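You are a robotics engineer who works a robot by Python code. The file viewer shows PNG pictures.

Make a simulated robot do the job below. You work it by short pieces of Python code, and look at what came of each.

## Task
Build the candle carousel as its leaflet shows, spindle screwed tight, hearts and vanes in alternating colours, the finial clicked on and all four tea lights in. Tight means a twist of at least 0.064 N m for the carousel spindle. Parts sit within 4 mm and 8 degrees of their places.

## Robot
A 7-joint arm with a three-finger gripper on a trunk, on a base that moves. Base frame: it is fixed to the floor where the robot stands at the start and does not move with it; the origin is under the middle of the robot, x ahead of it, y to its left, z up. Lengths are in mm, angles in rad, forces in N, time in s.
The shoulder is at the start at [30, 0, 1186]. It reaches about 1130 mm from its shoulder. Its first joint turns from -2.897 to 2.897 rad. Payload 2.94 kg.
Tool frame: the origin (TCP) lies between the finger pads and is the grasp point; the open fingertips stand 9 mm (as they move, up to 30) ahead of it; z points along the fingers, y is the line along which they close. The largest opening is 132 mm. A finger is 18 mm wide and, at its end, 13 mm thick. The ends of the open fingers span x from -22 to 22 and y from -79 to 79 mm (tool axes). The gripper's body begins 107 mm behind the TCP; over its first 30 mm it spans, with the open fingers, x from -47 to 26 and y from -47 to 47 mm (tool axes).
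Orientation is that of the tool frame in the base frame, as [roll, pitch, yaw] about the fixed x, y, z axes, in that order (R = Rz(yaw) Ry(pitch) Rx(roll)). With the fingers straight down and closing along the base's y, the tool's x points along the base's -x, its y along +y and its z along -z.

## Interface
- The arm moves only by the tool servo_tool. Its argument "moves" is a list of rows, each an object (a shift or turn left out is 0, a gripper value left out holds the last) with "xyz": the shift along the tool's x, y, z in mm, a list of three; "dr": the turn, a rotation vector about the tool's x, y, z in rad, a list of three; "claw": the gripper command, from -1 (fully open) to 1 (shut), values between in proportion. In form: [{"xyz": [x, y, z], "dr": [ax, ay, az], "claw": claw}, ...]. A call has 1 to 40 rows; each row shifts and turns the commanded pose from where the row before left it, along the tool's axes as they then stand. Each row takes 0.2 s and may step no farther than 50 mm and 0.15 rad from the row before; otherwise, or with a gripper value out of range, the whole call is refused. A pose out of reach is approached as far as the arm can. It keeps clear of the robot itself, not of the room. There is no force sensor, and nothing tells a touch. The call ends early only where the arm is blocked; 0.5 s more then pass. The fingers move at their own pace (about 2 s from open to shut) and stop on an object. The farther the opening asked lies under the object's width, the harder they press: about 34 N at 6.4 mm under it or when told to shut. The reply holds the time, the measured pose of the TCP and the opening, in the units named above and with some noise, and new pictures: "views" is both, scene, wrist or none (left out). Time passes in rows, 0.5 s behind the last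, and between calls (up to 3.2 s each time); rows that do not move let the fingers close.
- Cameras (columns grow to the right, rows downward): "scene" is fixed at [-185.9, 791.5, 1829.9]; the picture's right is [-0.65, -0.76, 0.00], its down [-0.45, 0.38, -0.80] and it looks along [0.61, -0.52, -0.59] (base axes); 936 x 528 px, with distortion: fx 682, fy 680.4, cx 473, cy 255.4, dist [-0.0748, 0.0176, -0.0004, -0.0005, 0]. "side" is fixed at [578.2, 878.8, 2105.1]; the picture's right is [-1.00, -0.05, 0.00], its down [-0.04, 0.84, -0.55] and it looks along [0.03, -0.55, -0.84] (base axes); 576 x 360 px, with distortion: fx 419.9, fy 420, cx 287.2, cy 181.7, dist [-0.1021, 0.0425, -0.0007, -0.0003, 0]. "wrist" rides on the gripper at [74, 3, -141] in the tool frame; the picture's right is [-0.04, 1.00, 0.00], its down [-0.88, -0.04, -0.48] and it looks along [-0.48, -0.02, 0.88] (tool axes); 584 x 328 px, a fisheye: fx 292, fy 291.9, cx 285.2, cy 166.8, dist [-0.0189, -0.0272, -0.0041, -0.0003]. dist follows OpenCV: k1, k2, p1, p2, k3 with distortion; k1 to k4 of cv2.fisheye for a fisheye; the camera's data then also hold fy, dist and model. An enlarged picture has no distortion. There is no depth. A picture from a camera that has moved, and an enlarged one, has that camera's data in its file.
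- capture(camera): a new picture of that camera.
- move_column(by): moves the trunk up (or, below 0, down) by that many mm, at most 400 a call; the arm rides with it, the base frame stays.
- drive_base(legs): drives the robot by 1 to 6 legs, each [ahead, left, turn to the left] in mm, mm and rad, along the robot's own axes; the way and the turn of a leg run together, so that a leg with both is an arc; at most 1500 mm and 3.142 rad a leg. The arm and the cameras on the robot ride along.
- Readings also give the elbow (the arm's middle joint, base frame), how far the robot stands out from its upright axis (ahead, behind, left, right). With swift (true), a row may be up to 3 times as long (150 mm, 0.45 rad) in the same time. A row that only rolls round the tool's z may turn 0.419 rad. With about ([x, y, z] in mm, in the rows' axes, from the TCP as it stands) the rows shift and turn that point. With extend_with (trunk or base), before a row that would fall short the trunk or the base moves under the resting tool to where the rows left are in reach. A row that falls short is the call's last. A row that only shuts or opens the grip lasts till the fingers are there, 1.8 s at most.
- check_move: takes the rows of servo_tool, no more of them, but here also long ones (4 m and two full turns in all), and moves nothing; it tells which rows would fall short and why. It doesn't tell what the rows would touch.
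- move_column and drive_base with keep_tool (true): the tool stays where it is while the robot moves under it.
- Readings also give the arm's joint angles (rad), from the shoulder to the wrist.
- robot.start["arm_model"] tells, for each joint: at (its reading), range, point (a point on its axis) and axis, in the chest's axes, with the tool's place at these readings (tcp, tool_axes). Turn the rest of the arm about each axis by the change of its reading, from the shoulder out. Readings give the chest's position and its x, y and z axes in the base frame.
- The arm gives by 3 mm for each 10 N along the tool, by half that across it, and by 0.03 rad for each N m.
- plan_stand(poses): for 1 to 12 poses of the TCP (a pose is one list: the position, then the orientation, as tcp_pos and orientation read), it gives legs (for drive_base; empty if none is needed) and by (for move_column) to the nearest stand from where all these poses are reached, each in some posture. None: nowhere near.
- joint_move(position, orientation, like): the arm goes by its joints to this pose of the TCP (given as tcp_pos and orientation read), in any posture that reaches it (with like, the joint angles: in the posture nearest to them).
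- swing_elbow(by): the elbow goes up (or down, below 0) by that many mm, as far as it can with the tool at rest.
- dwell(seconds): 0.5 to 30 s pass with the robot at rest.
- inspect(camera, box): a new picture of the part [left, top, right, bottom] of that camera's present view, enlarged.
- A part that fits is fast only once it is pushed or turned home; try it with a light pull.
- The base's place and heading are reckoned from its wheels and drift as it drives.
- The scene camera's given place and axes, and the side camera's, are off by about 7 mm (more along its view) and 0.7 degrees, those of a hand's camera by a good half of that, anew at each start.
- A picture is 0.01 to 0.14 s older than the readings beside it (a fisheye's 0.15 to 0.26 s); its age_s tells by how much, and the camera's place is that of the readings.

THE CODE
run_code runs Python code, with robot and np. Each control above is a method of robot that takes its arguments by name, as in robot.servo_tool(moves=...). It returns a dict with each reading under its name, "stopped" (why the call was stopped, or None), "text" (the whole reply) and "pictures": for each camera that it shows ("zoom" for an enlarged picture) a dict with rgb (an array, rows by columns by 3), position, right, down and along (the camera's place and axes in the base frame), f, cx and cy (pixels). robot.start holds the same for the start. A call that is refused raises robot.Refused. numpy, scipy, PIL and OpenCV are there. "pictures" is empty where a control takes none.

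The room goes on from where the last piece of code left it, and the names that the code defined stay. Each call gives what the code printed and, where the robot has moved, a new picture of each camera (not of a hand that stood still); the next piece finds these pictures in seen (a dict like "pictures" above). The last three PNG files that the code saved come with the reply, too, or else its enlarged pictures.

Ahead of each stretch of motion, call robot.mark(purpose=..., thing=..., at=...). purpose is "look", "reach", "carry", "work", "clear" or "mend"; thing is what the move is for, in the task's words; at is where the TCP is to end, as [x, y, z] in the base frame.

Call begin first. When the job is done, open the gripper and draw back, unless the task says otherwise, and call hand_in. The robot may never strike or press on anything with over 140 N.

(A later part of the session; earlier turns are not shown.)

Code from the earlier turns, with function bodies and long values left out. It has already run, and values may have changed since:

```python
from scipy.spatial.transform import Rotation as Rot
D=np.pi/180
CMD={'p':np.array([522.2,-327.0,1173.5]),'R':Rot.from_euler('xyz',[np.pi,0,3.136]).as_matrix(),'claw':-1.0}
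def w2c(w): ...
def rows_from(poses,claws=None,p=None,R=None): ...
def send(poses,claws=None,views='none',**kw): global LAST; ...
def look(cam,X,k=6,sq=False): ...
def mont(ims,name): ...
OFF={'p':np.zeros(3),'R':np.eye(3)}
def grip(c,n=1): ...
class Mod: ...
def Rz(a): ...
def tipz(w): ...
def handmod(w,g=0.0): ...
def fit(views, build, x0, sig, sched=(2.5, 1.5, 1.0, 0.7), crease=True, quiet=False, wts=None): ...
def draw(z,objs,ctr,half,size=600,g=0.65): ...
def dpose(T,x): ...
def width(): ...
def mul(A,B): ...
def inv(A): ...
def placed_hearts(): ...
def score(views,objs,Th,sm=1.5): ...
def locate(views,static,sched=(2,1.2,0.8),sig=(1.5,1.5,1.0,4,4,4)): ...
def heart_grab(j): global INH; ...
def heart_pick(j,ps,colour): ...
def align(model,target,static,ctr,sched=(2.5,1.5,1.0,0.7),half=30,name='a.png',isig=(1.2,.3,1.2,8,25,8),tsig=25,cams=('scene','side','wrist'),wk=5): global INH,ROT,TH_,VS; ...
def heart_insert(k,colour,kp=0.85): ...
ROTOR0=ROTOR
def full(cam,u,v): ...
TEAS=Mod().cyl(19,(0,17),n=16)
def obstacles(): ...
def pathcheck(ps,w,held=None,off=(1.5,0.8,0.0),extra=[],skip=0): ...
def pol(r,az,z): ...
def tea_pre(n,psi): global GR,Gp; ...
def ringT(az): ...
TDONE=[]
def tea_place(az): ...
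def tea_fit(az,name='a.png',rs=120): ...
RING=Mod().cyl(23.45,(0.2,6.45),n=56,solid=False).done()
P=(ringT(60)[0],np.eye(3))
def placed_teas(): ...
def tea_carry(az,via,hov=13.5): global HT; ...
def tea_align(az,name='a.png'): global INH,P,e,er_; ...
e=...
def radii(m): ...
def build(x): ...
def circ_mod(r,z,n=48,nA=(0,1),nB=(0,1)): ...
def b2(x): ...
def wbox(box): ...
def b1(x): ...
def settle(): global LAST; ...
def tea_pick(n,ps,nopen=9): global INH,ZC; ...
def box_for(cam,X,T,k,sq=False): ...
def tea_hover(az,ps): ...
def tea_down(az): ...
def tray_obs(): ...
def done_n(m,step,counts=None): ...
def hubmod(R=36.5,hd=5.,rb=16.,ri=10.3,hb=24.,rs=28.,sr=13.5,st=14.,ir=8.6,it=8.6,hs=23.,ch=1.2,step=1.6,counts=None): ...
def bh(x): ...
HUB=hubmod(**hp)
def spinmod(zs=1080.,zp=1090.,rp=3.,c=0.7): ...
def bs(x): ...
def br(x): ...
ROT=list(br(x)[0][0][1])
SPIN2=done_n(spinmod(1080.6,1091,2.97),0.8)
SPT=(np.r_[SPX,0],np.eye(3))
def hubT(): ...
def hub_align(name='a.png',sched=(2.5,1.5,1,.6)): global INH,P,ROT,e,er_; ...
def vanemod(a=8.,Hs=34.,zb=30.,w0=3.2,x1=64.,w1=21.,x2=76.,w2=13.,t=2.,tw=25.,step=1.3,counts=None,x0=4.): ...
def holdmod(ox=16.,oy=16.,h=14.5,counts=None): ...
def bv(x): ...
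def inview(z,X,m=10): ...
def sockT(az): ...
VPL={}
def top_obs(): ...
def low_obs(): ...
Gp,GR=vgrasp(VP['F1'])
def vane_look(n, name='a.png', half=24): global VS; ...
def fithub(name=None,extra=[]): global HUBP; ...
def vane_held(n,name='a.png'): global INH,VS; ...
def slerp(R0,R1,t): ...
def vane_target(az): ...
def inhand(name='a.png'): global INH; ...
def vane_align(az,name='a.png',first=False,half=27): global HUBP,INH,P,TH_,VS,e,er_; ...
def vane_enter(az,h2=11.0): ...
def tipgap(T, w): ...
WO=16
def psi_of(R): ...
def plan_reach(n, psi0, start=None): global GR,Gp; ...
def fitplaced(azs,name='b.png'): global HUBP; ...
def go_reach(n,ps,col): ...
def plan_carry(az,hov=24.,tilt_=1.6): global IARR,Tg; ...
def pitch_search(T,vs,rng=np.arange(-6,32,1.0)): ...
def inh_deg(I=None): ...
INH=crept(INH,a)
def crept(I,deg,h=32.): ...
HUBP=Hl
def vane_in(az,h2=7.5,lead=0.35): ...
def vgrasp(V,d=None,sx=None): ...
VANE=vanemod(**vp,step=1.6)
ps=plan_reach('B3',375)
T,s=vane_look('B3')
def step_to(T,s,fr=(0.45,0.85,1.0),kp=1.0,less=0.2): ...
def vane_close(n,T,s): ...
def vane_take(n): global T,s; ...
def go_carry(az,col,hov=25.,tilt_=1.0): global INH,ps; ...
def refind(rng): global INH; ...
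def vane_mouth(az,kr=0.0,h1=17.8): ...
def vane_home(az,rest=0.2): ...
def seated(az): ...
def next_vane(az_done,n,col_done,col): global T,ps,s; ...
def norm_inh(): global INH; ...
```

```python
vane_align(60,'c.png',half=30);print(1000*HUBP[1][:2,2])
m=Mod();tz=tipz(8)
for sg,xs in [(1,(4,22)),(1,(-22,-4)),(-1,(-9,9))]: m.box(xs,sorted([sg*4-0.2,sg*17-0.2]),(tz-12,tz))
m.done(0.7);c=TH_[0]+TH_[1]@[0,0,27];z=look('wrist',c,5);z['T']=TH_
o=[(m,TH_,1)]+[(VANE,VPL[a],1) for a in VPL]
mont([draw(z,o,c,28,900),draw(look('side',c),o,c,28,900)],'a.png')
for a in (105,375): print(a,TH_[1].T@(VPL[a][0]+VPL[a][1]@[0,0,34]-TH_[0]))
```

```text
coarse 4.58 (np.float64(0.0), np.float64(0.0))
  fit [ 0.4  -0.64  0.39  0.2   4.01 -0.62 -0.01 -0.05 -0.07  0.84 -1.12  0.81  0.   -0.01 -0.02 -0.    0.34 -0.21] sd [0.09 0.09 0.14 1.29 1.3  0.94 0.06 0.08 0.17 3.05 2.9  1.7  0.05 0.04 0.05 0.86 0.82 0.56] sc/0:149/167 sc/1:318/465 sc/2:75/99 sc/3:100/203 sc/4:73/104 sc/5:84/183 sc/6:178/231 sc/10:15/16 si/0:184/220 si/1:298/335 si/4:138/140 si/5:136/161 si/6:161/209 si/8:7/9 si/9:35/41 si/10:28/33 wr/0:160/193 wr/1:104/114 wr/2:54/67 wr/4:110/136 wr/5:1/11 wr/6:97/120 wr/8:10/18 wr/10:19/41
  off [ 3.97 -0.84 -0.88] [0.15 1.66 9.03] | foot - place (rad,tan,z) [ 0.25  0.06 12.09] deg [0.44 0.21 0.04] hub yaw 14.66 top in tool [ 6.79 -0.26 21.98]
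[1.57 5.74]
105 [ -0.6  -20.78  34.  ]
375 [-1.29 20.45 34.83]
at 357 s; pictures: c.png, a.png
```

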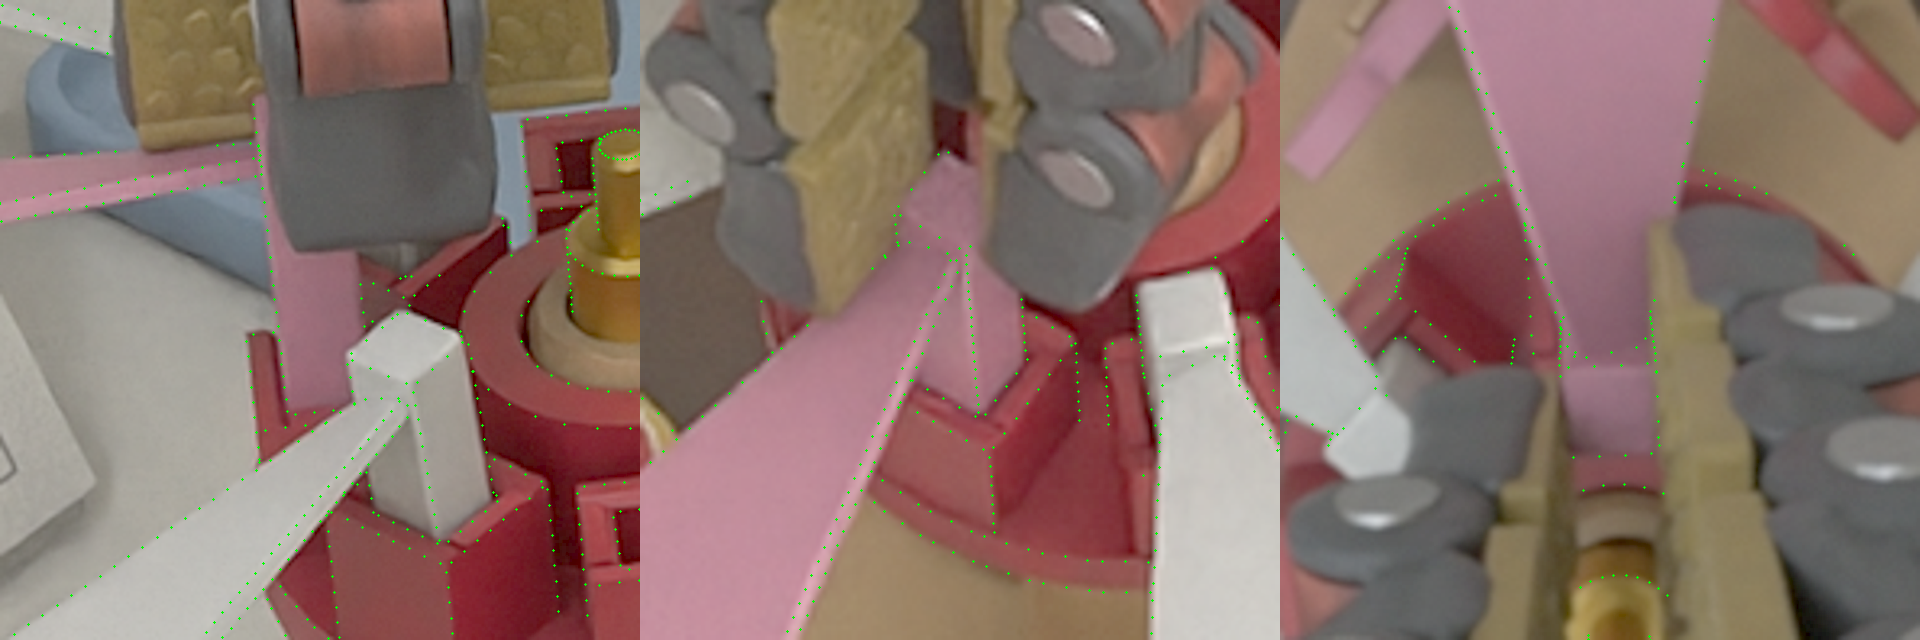

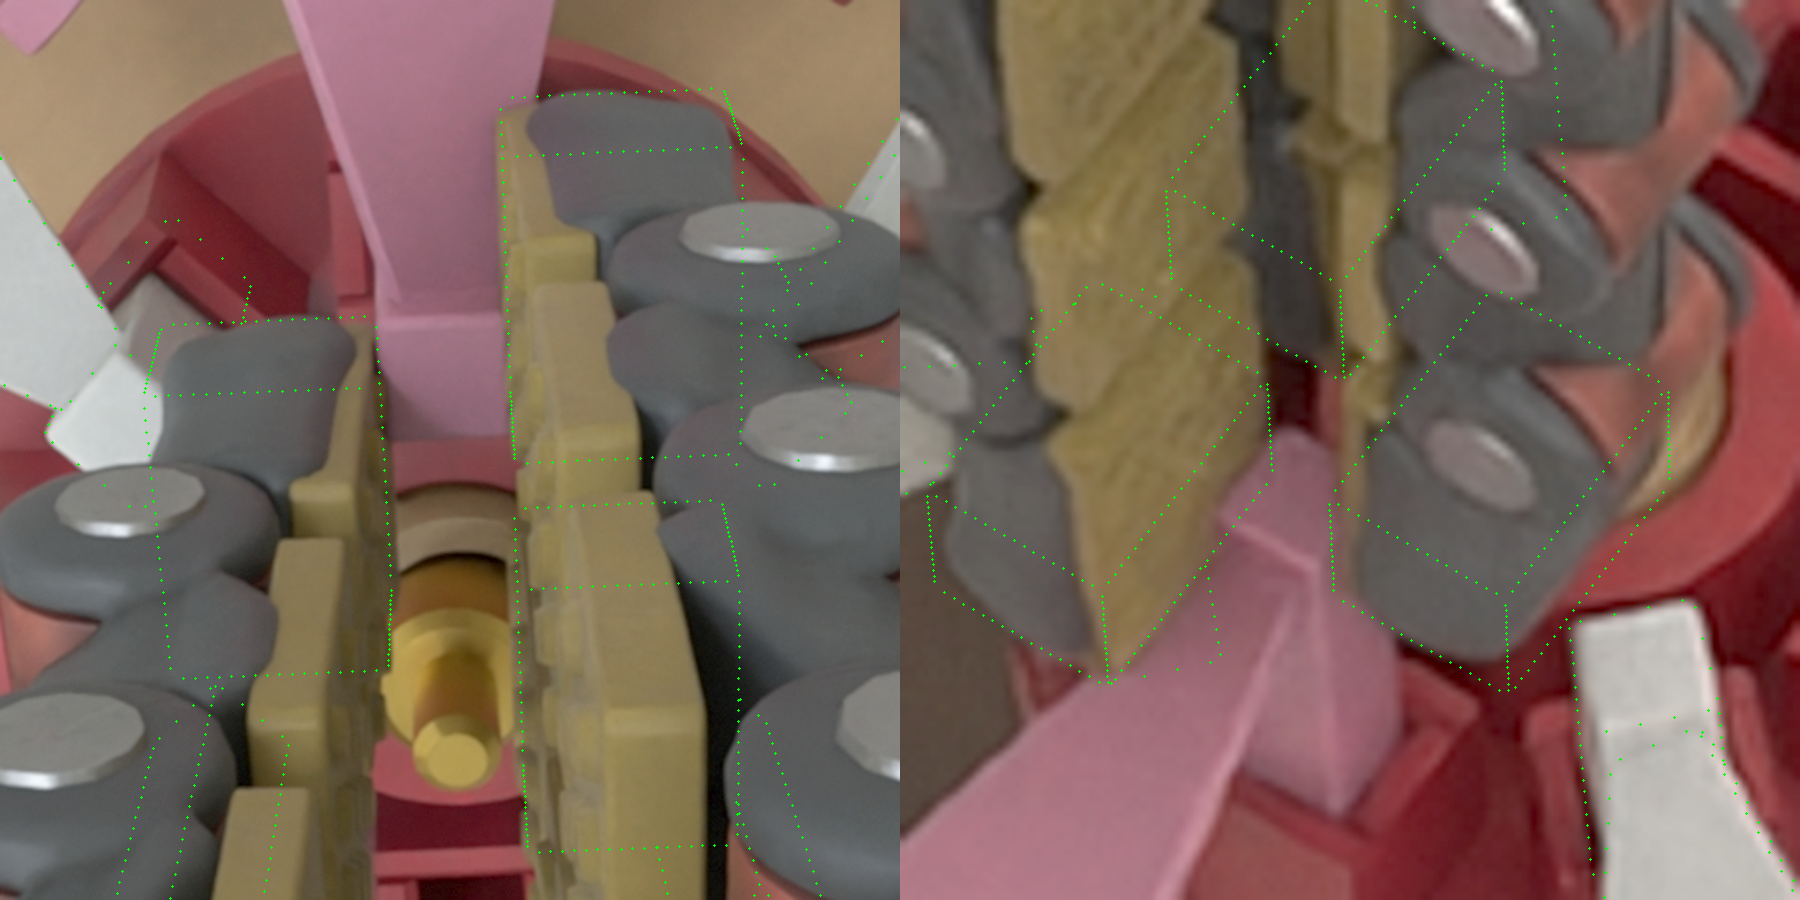

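```python
def vane_deeper(az,h2):
    St=sockT(az);el=St[1].T@e;top=St[1].T@(P[0]+P[1]@[0,0,31]-St[0]);ax=St[1].T@P[1][:,2];h=el[2];p0=CMD['p'].copy();R=CMD['R']
    d=St[1]@np.r_[(np.clip(25*ax[:2],-.8,.8)-top[:2])*[0.8,0.5],0]
    send([(p0+d*min(1,f*2)-[0,0,(h-h2)*f],R) for f in (0.55,1.0)]);settle();vane_align(az,'c.png',half=30);print('  ',inh_deg(),'hub axis',1000*HUBP[1][:2,2],'gaps',tipgap(TH_,8.1),tipgap(TH_,13))
vane_deeper(60,7.0)
```

```text
t 357.4 cmd [ 641.49  278.36 1115.73] err [ 4.11 -0.06 -0.63] rot err mrad [ 0.76 -2.52  7.25] w 8.0 q [-0.55  0.04  0.35  1.49 -0.02  1.25  2.65]  
  coarse 4.56 (np.float64(0.0), np.float64(-0.75))
  fit [ 0.88 -1.21 -0.49  1.07  4.05  0.79  0.02 -0.    0.05 -1.75 -0.24 -0.04  0.17 -0.02 -0.02 -0.14 -0.78 -1.  ] sd [0.09 0.09 0.14 1.37 1.38 0.92 0.06 0.08 0.17 3.04 3.07 1.7  0.05 0.04 0.06 0.85 0.84 0.56] sc/0:138/161 sc/1:278/442 sc/2:78/99 sc/3:94/203 sc/4:75/103 sc/5:100/183 sc/6:182/229 sc/10:15/16 si/0:180/214 si/1:282/323 si/4:134/138 si/5:138/161 si/6:136/205 si/8:7/9 si/9:36/41 si/10:29/35 wr/0:156/192 wr/1:92/104 wr/2:46/66 wr/4:113/134 wr/5:4/9 wr/6:100/115 wr/8:11/19 wr/10:16/41
  off [ 4.42 -0.89 -1.17] [0.73 3.41 8.37] | foot - place (rad,tan,z) [ 0.17 -0.12  6.67] deg [0.49 0.27 0.06] hub yaw 14.6 top in tool [ 6.8  -0.27 22.03]
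   [ 0.9  -0.12 -0.18] hub axis [0.79 5.88] gaps (np.float64(1.75), np.float64(7.08), {285: np.float64(13.22), 375: np.float64(2.14), 195: np.float64(22.62), 105: np.float64(1.5)}) (np.float64(4.16), np.float64(6.47), {285: np.float64(11.45), 375: np.float64(1.53), 195: np.float64(20.86), 105: np.float64(0.78)})
at 358 s; pictures: scene, wrist, side, c.png
```

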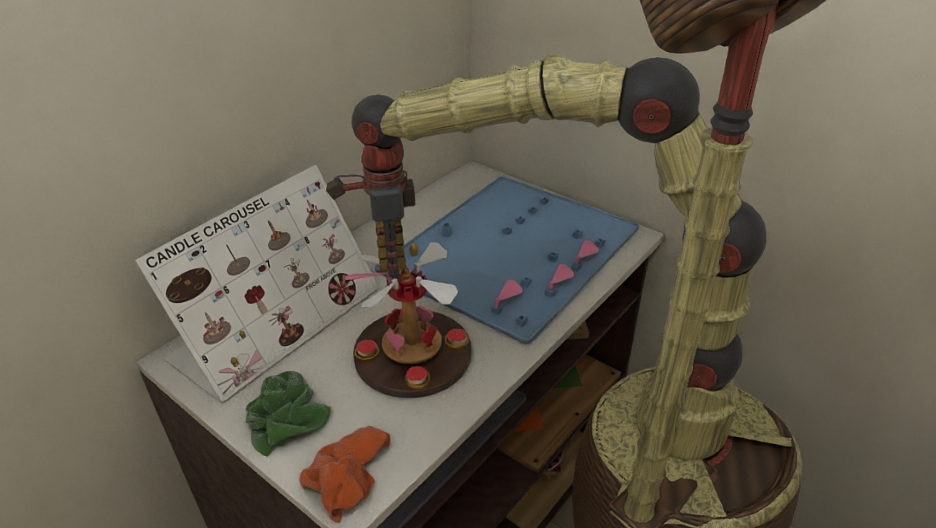

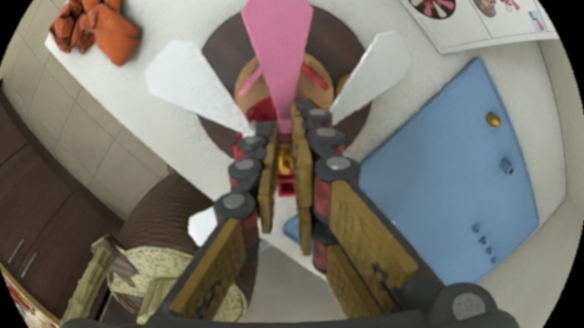

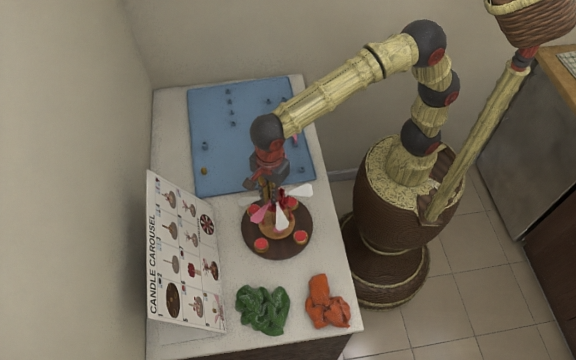

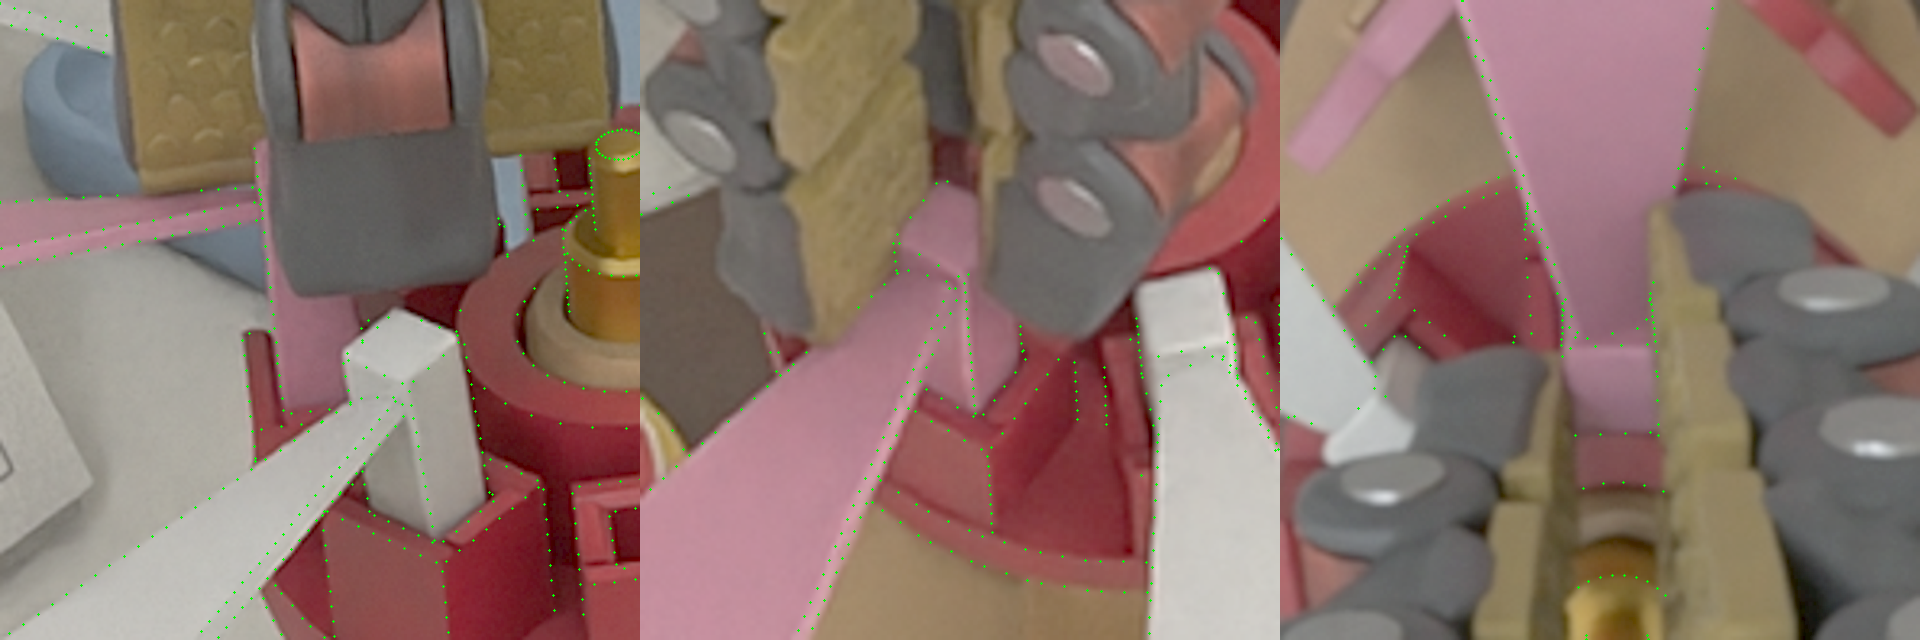

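```python
def vane_free(az,name='a.png'):
    # pose of the vane just let go, with the hand still over it
    global HUBP,TH_
    T0_=(CMD['p']+OFF['p'],OFF['R']@CMD['R']);hm=handmod(width(),0.5);ctr=sockT(az)[0]+[0,0,26];H0=list(HUBP);V0={a:mul(inv(HUBP),VPL[a]) for a in VPL if a!=az}
    c2=ctr+sockT(az)[1]@[20,0,0];vs=[look('scene',c2),look('side',c2),look('wrist',c2,2.2)]
    def Vp(Hh,h,t,x=np.zeros(4)):
        y=np.arctan2(Hh[1][1,0],Hh[1][0,0]);k=round((az*D-y)/(np.pi/4));Rk=Hh[1]@Rz(k*np.pi/4);St=(Hh[0]+Rk@[28.45,0,6.0],Rk)
        R=Rot.from_rotvec([x[2]/1000,t/1000,x[3]/1000]).as_matrix();m=(14.5-h)/2
        return mul(St,(np.array([x[0],x[1],h+m])-R@[0,0,m],R))
    best=(-1,)
    for h in np.arange(-0.5,8.1,0.75):
        for t in np.arange(0,130,12):
            for z in vs: z.pop('vis',None)
            sc=score(vs,[(VANE,Vp(H0,h,t),1),(hm,T0_,0),(HUB,H0,0)],T0_)
            if sc>best[0]: best=(sc,h,t)
    def build(x):
        T=dpose(T0_,x[:6]);Hh=dpose(H0,x[12:18])
        return [(VANE,Vp(Hh,best[1]+x[6],best[2]+x[7],x[8:12]),1),(HUB,Hh,1),(SPIN2,SPT,1)]+[(VANE,mul(Hh,V0[a]),1) for a in V0]+[(RING,ringT(a),1) for a in TDONE]+[(TEAS,ringT(a),0) for a in TDONE]+[(ROTOR0,ROT,0)]+[(m,T_,0) for _,m,T_ in placed_hearts()]+[(hm,T,0)],T
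    x=fit(vs,build,np.zeros(18),[1,1,1,3,3,3, 1.5,20,.2,.2,20,20, .4,.4,.3,6,6,15],(2,1.4,1,.6),quiet=True);objs,T=build(x);TH_=T
    OFF['p']=T[0]-CMD['p'];OFF['R']=T[1]@CMD['R'].T;HUBP=list(objs[1][1])
    for a in V0: VPL[a]=mul(HUBP,V0[a])
    VPL[az]=objs[0][1];St=sockT(az);h=(St[1].T@(VPL[az][0]-St[0]))
    print('  search',best,'foot',h,'deg',np.degrees(Rot.from_matrix(St[1].T@VPL[az][1]).as_rotvec()),'off',OFF['p'],'hub yaw',round(psi_of(HUBP[1]),2))
    mont([draw(z_,objs,c2,48,640,0.55) for z_ in vs],name);return h[2]
robot.mark(purpose='clear',thing='pink vane',at=list(CMD['p']+OFF['p']))
grip(w2c(12.5));hfree=vane_free(60)
```

```text
t 358.7 cmd [ 641.49  278.36 1115.73] err [ 3.21  1.14 -0.43] rot err mrad [ 0.58  1.08 10.23] w 12.6 q [-0.55  0.04  0.35  1.49 -0.02  1.25  2.65]  
  search (np.float64(3.77343935591667), np.float64(4.0), np.int64(108)) foot [-0.68 -0.15  4.28] deg [-0.1   5.49 -0.08] off [ 3.92  0.12 -1.2 ] hub yaw 15.53
at 359 s; pictures: scene, wrist, side, a.png
```

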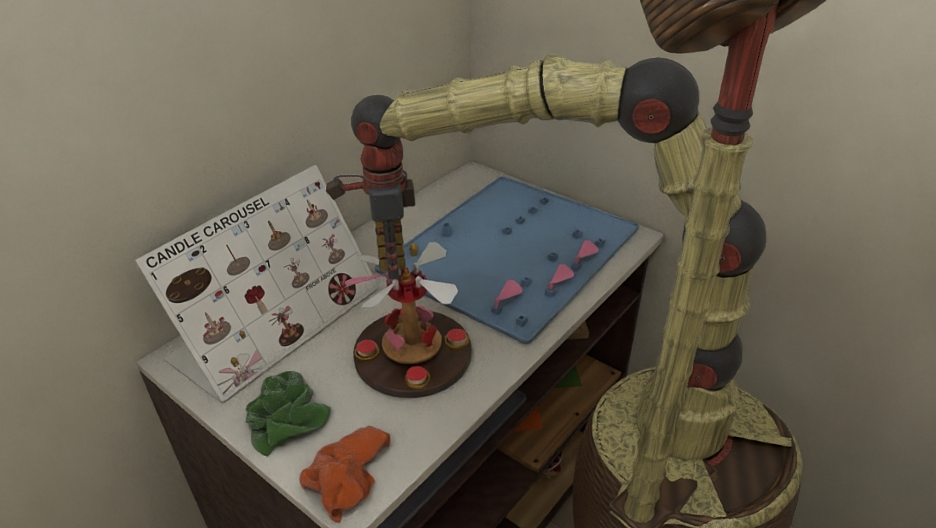

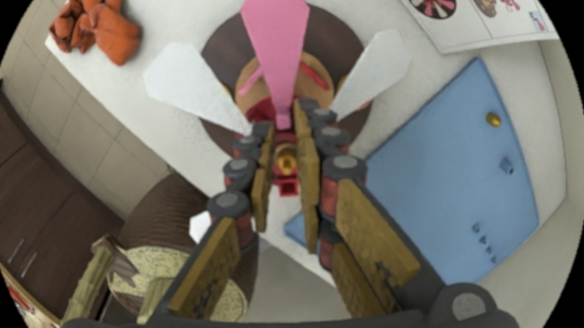

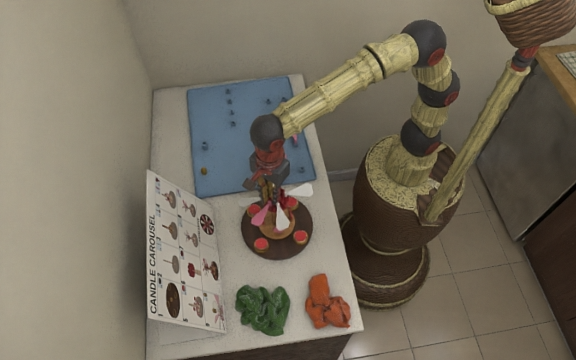

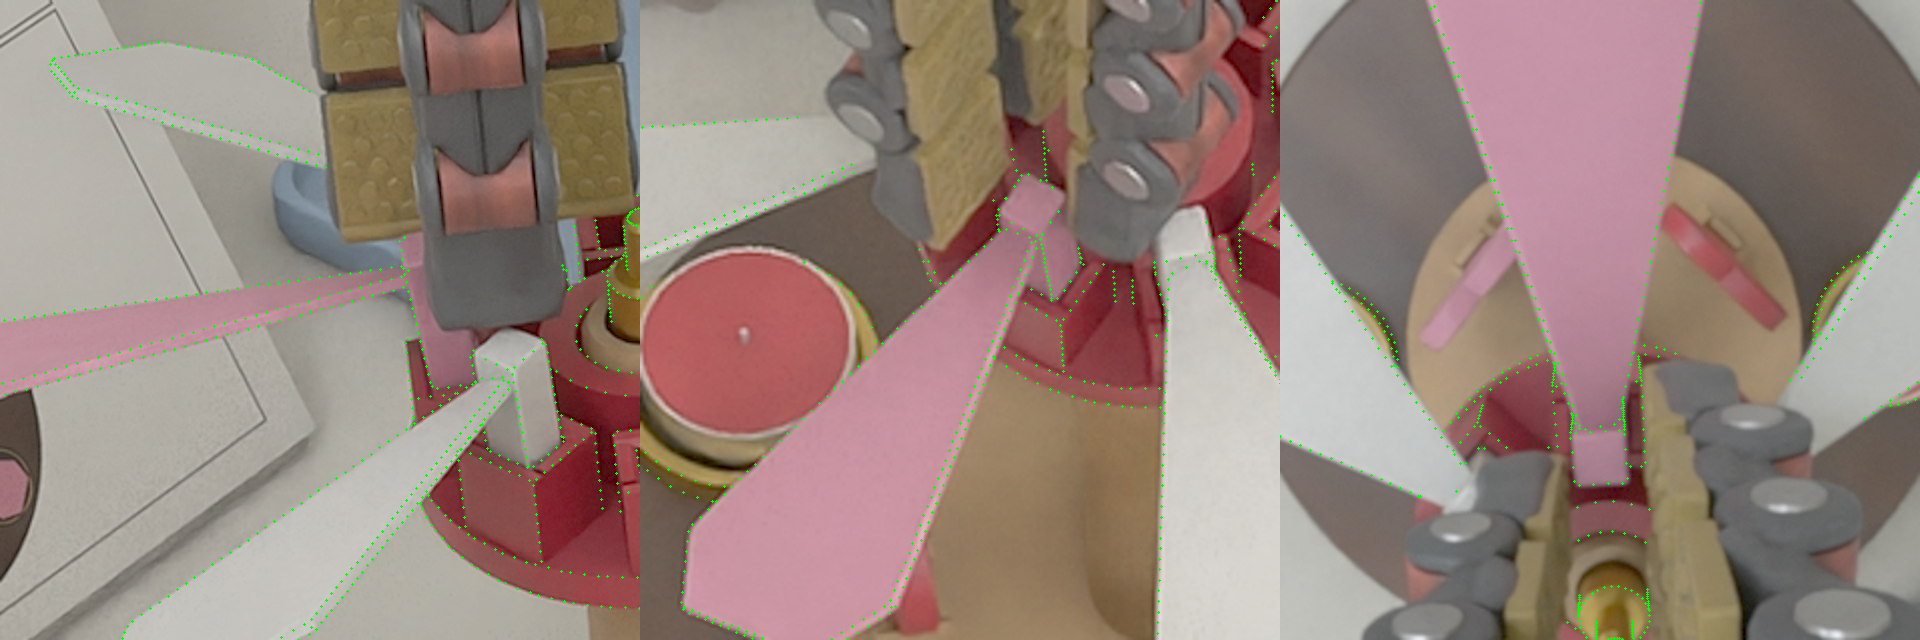

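```python
def vane_press(az,over=1.8):
    St=sockT(az);R=CMD['R'];p0=CMD['p'].copy();WP=4.0
    topz=(St[1].T@(VPL[az][0]+VPL[az][1]@[-4,0,33.7]-St[0]))[2]
    now=St[1].T@(TH_[0]+TH_[1]@[6.5,-0.2,tipz(width())]-St[0])   # mid-point of the tips, over the stem
    up=max(0,topz+2.2-now[2]);d=St[1]@np.array([1.2-now[0],-3.2-now[1],0]);dz=33.7-over-(now[2]+tipz(width())-tipz(WP))
    g=tipgap((TH_[0]+d+[0,0,dz+over],TH_[1]),WP);print('  tips now',now,'up',round(up,1),'end dz',round(dz,1),'gaps',g);assert g[0]>1.0
    robot.mark(purpose='work',thing='pink vane',at=list(p0+d+[0,0,dz]+OFF['p']))
    a=p0+d+[0,0,up]
    send([(p0+d*0.1+[0,0,up*0.8],R),(a,R),(a,R)]+[(p0+d+[0,0,up+(dz-up)*f],R) for f in (0.4,0.75,1.0)],[None,None,w2c(WP),None,None,None]);settle()
    OFF['p']=OFF['p']+[0,0,0.5]
    return vane_free(az)
vane_press(60)
```

```text
tips now [ 0.05 -0.89 34.74] up 5.7 end dz -4.1 gaps (np.float64(1.72), np.float64(5.47), {285: np.float64(13.71), 375: np.float64(0.22), 195: np.float64(26.77), 105: np.float64(2.02), 60: np.float64(-2.87)})
t 361.0 cmd [ 644.07  278.22 1111.65] err [3.63 0.58 0.35] rot err mrad [ 0.58  1.08 10.23] w 3.5 q [-0.55  0.05  0.35  1.49 -0.02  1.25  2.65]  
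  search (np.float64(4.405328018151422), np.float64(-0.5), np.int64(36)) foot [-0.38 -0.25 -0.52] deg [ 0.85  0.44 -0.27] off [ 4.58 -0.06  0.5 ] hub yaw 15.76
at 362 s; pictures: scene, wrist, side, a.png
```

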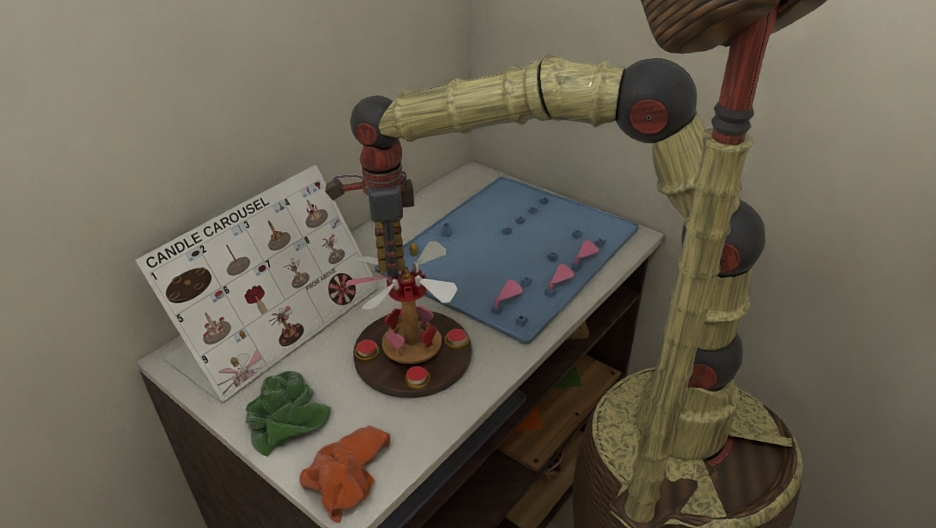

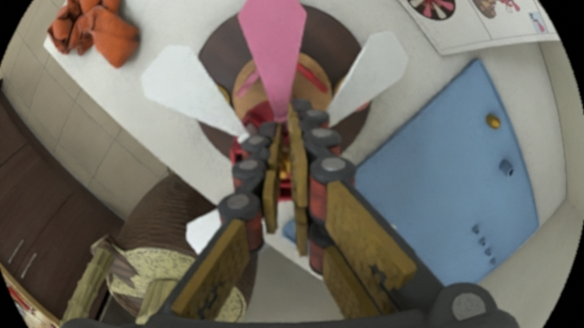

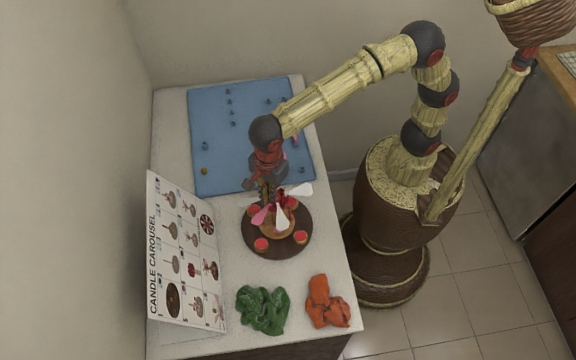

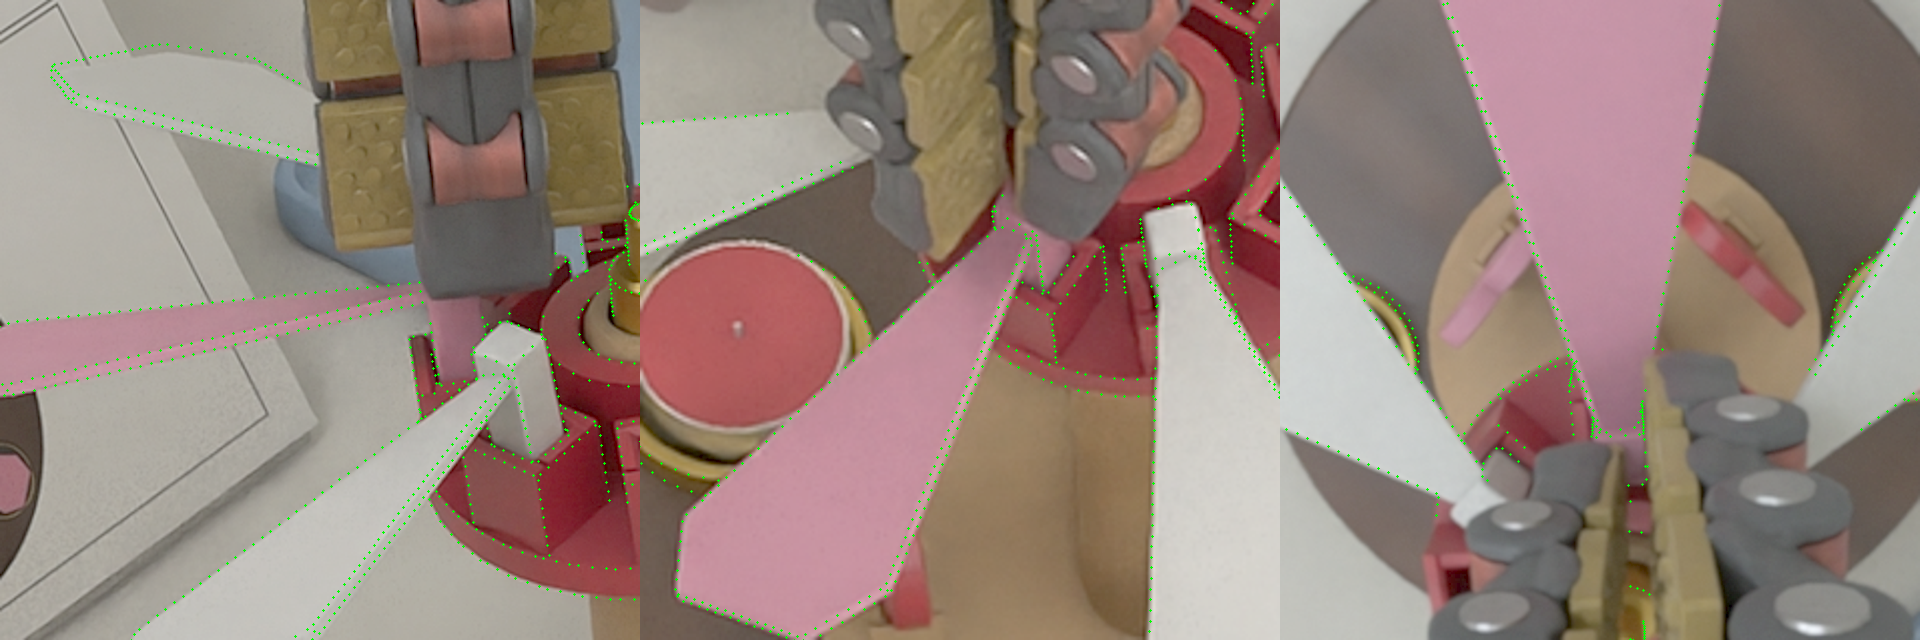

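```python
def level_hub():
    global HUBP
    rel={a:mul(inv(HUBP),VPL[a]) for a in VPL};HUBP=[np.r_[HUBP[0][:2],1046.33],Rz(psi_of(HUBP[1])*D)]
    for a in rel: VPL[a]=mul(HUBP,rel[a])
def next_pink(az_done,n):
    global ps,T,s
    level_hub();seated(az_done);ps=plan_reach(n,az_done);ws=[4]*3+[WO]*(len(ps)-3)
    assert pathcheck(ps,ws,extra=low_obs()+top_obs(),off=(4,0,-1.2))>0.5
    r=robot.check_move(moves=rows_from(ps[:40],None));assert 'every row' in r['text'],r['text']
    robot.mark(purpose='reach',thing='pink vane',at=list(Gp));send(ps,[None]*3+[w2c(WO)]*(len(ps)-3));settle()
    fitplaced([az_done]);T,s=vane_look(n)
OV=np.array([4.0,0.0,0.0])
next_pink(60,'F3')
```

```text
clearance {'rotor': (18.6, 0), 'spindle': (1.4, 0), 'hub': (19.8, 0), 'spin2': (1.5, 0), 'v285': (15.1, 0), 'v375': (4.5, 0), 'v195': (20.6, 1), 'v105': (3.8, 0), 'v60': (4.1, 0), 'vaneF2': (12.7, 33), 'vaneF3': (4.0, 33)} rows 34
t 368.9 cmd [ 605.94 -184.75  951.22] err [ 6.76 -2.15 -2.12] rot err mrad [ 1.44  2.53 -0.31] w 15.6 q [ 0.43 -0.03  0.55  1.76  0.07  0.91 -2.29]  
  hub [ 633.89  257.63 1046.43] yaw 15.54 axis [-1.72 -0.89]
  vane 60 [-0.51 -0.39 -0.66] deg [-0.12  2.96 -0.16]
  coarse 2.96 (np.float64(-0.75), np.float64(-0.75))
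  fit [-0.4  -1.36  0.85  3.88  2.99  1.34] sd [0.12 0.13 0.2  2.52 2.44 0.66] wr/0:73/90 wr/1:148/198 wr/4:17/32 wr/5:28/40 wr/9:60/93
  off [ 5.53 -3.55 -0.74] [ 6.13  6.93 10.24] | stem top in tool [ 2.87  0.43 31.61] tip 28.0
at 369 s; pictures: scene, wrist, side, b.png, a.png
```

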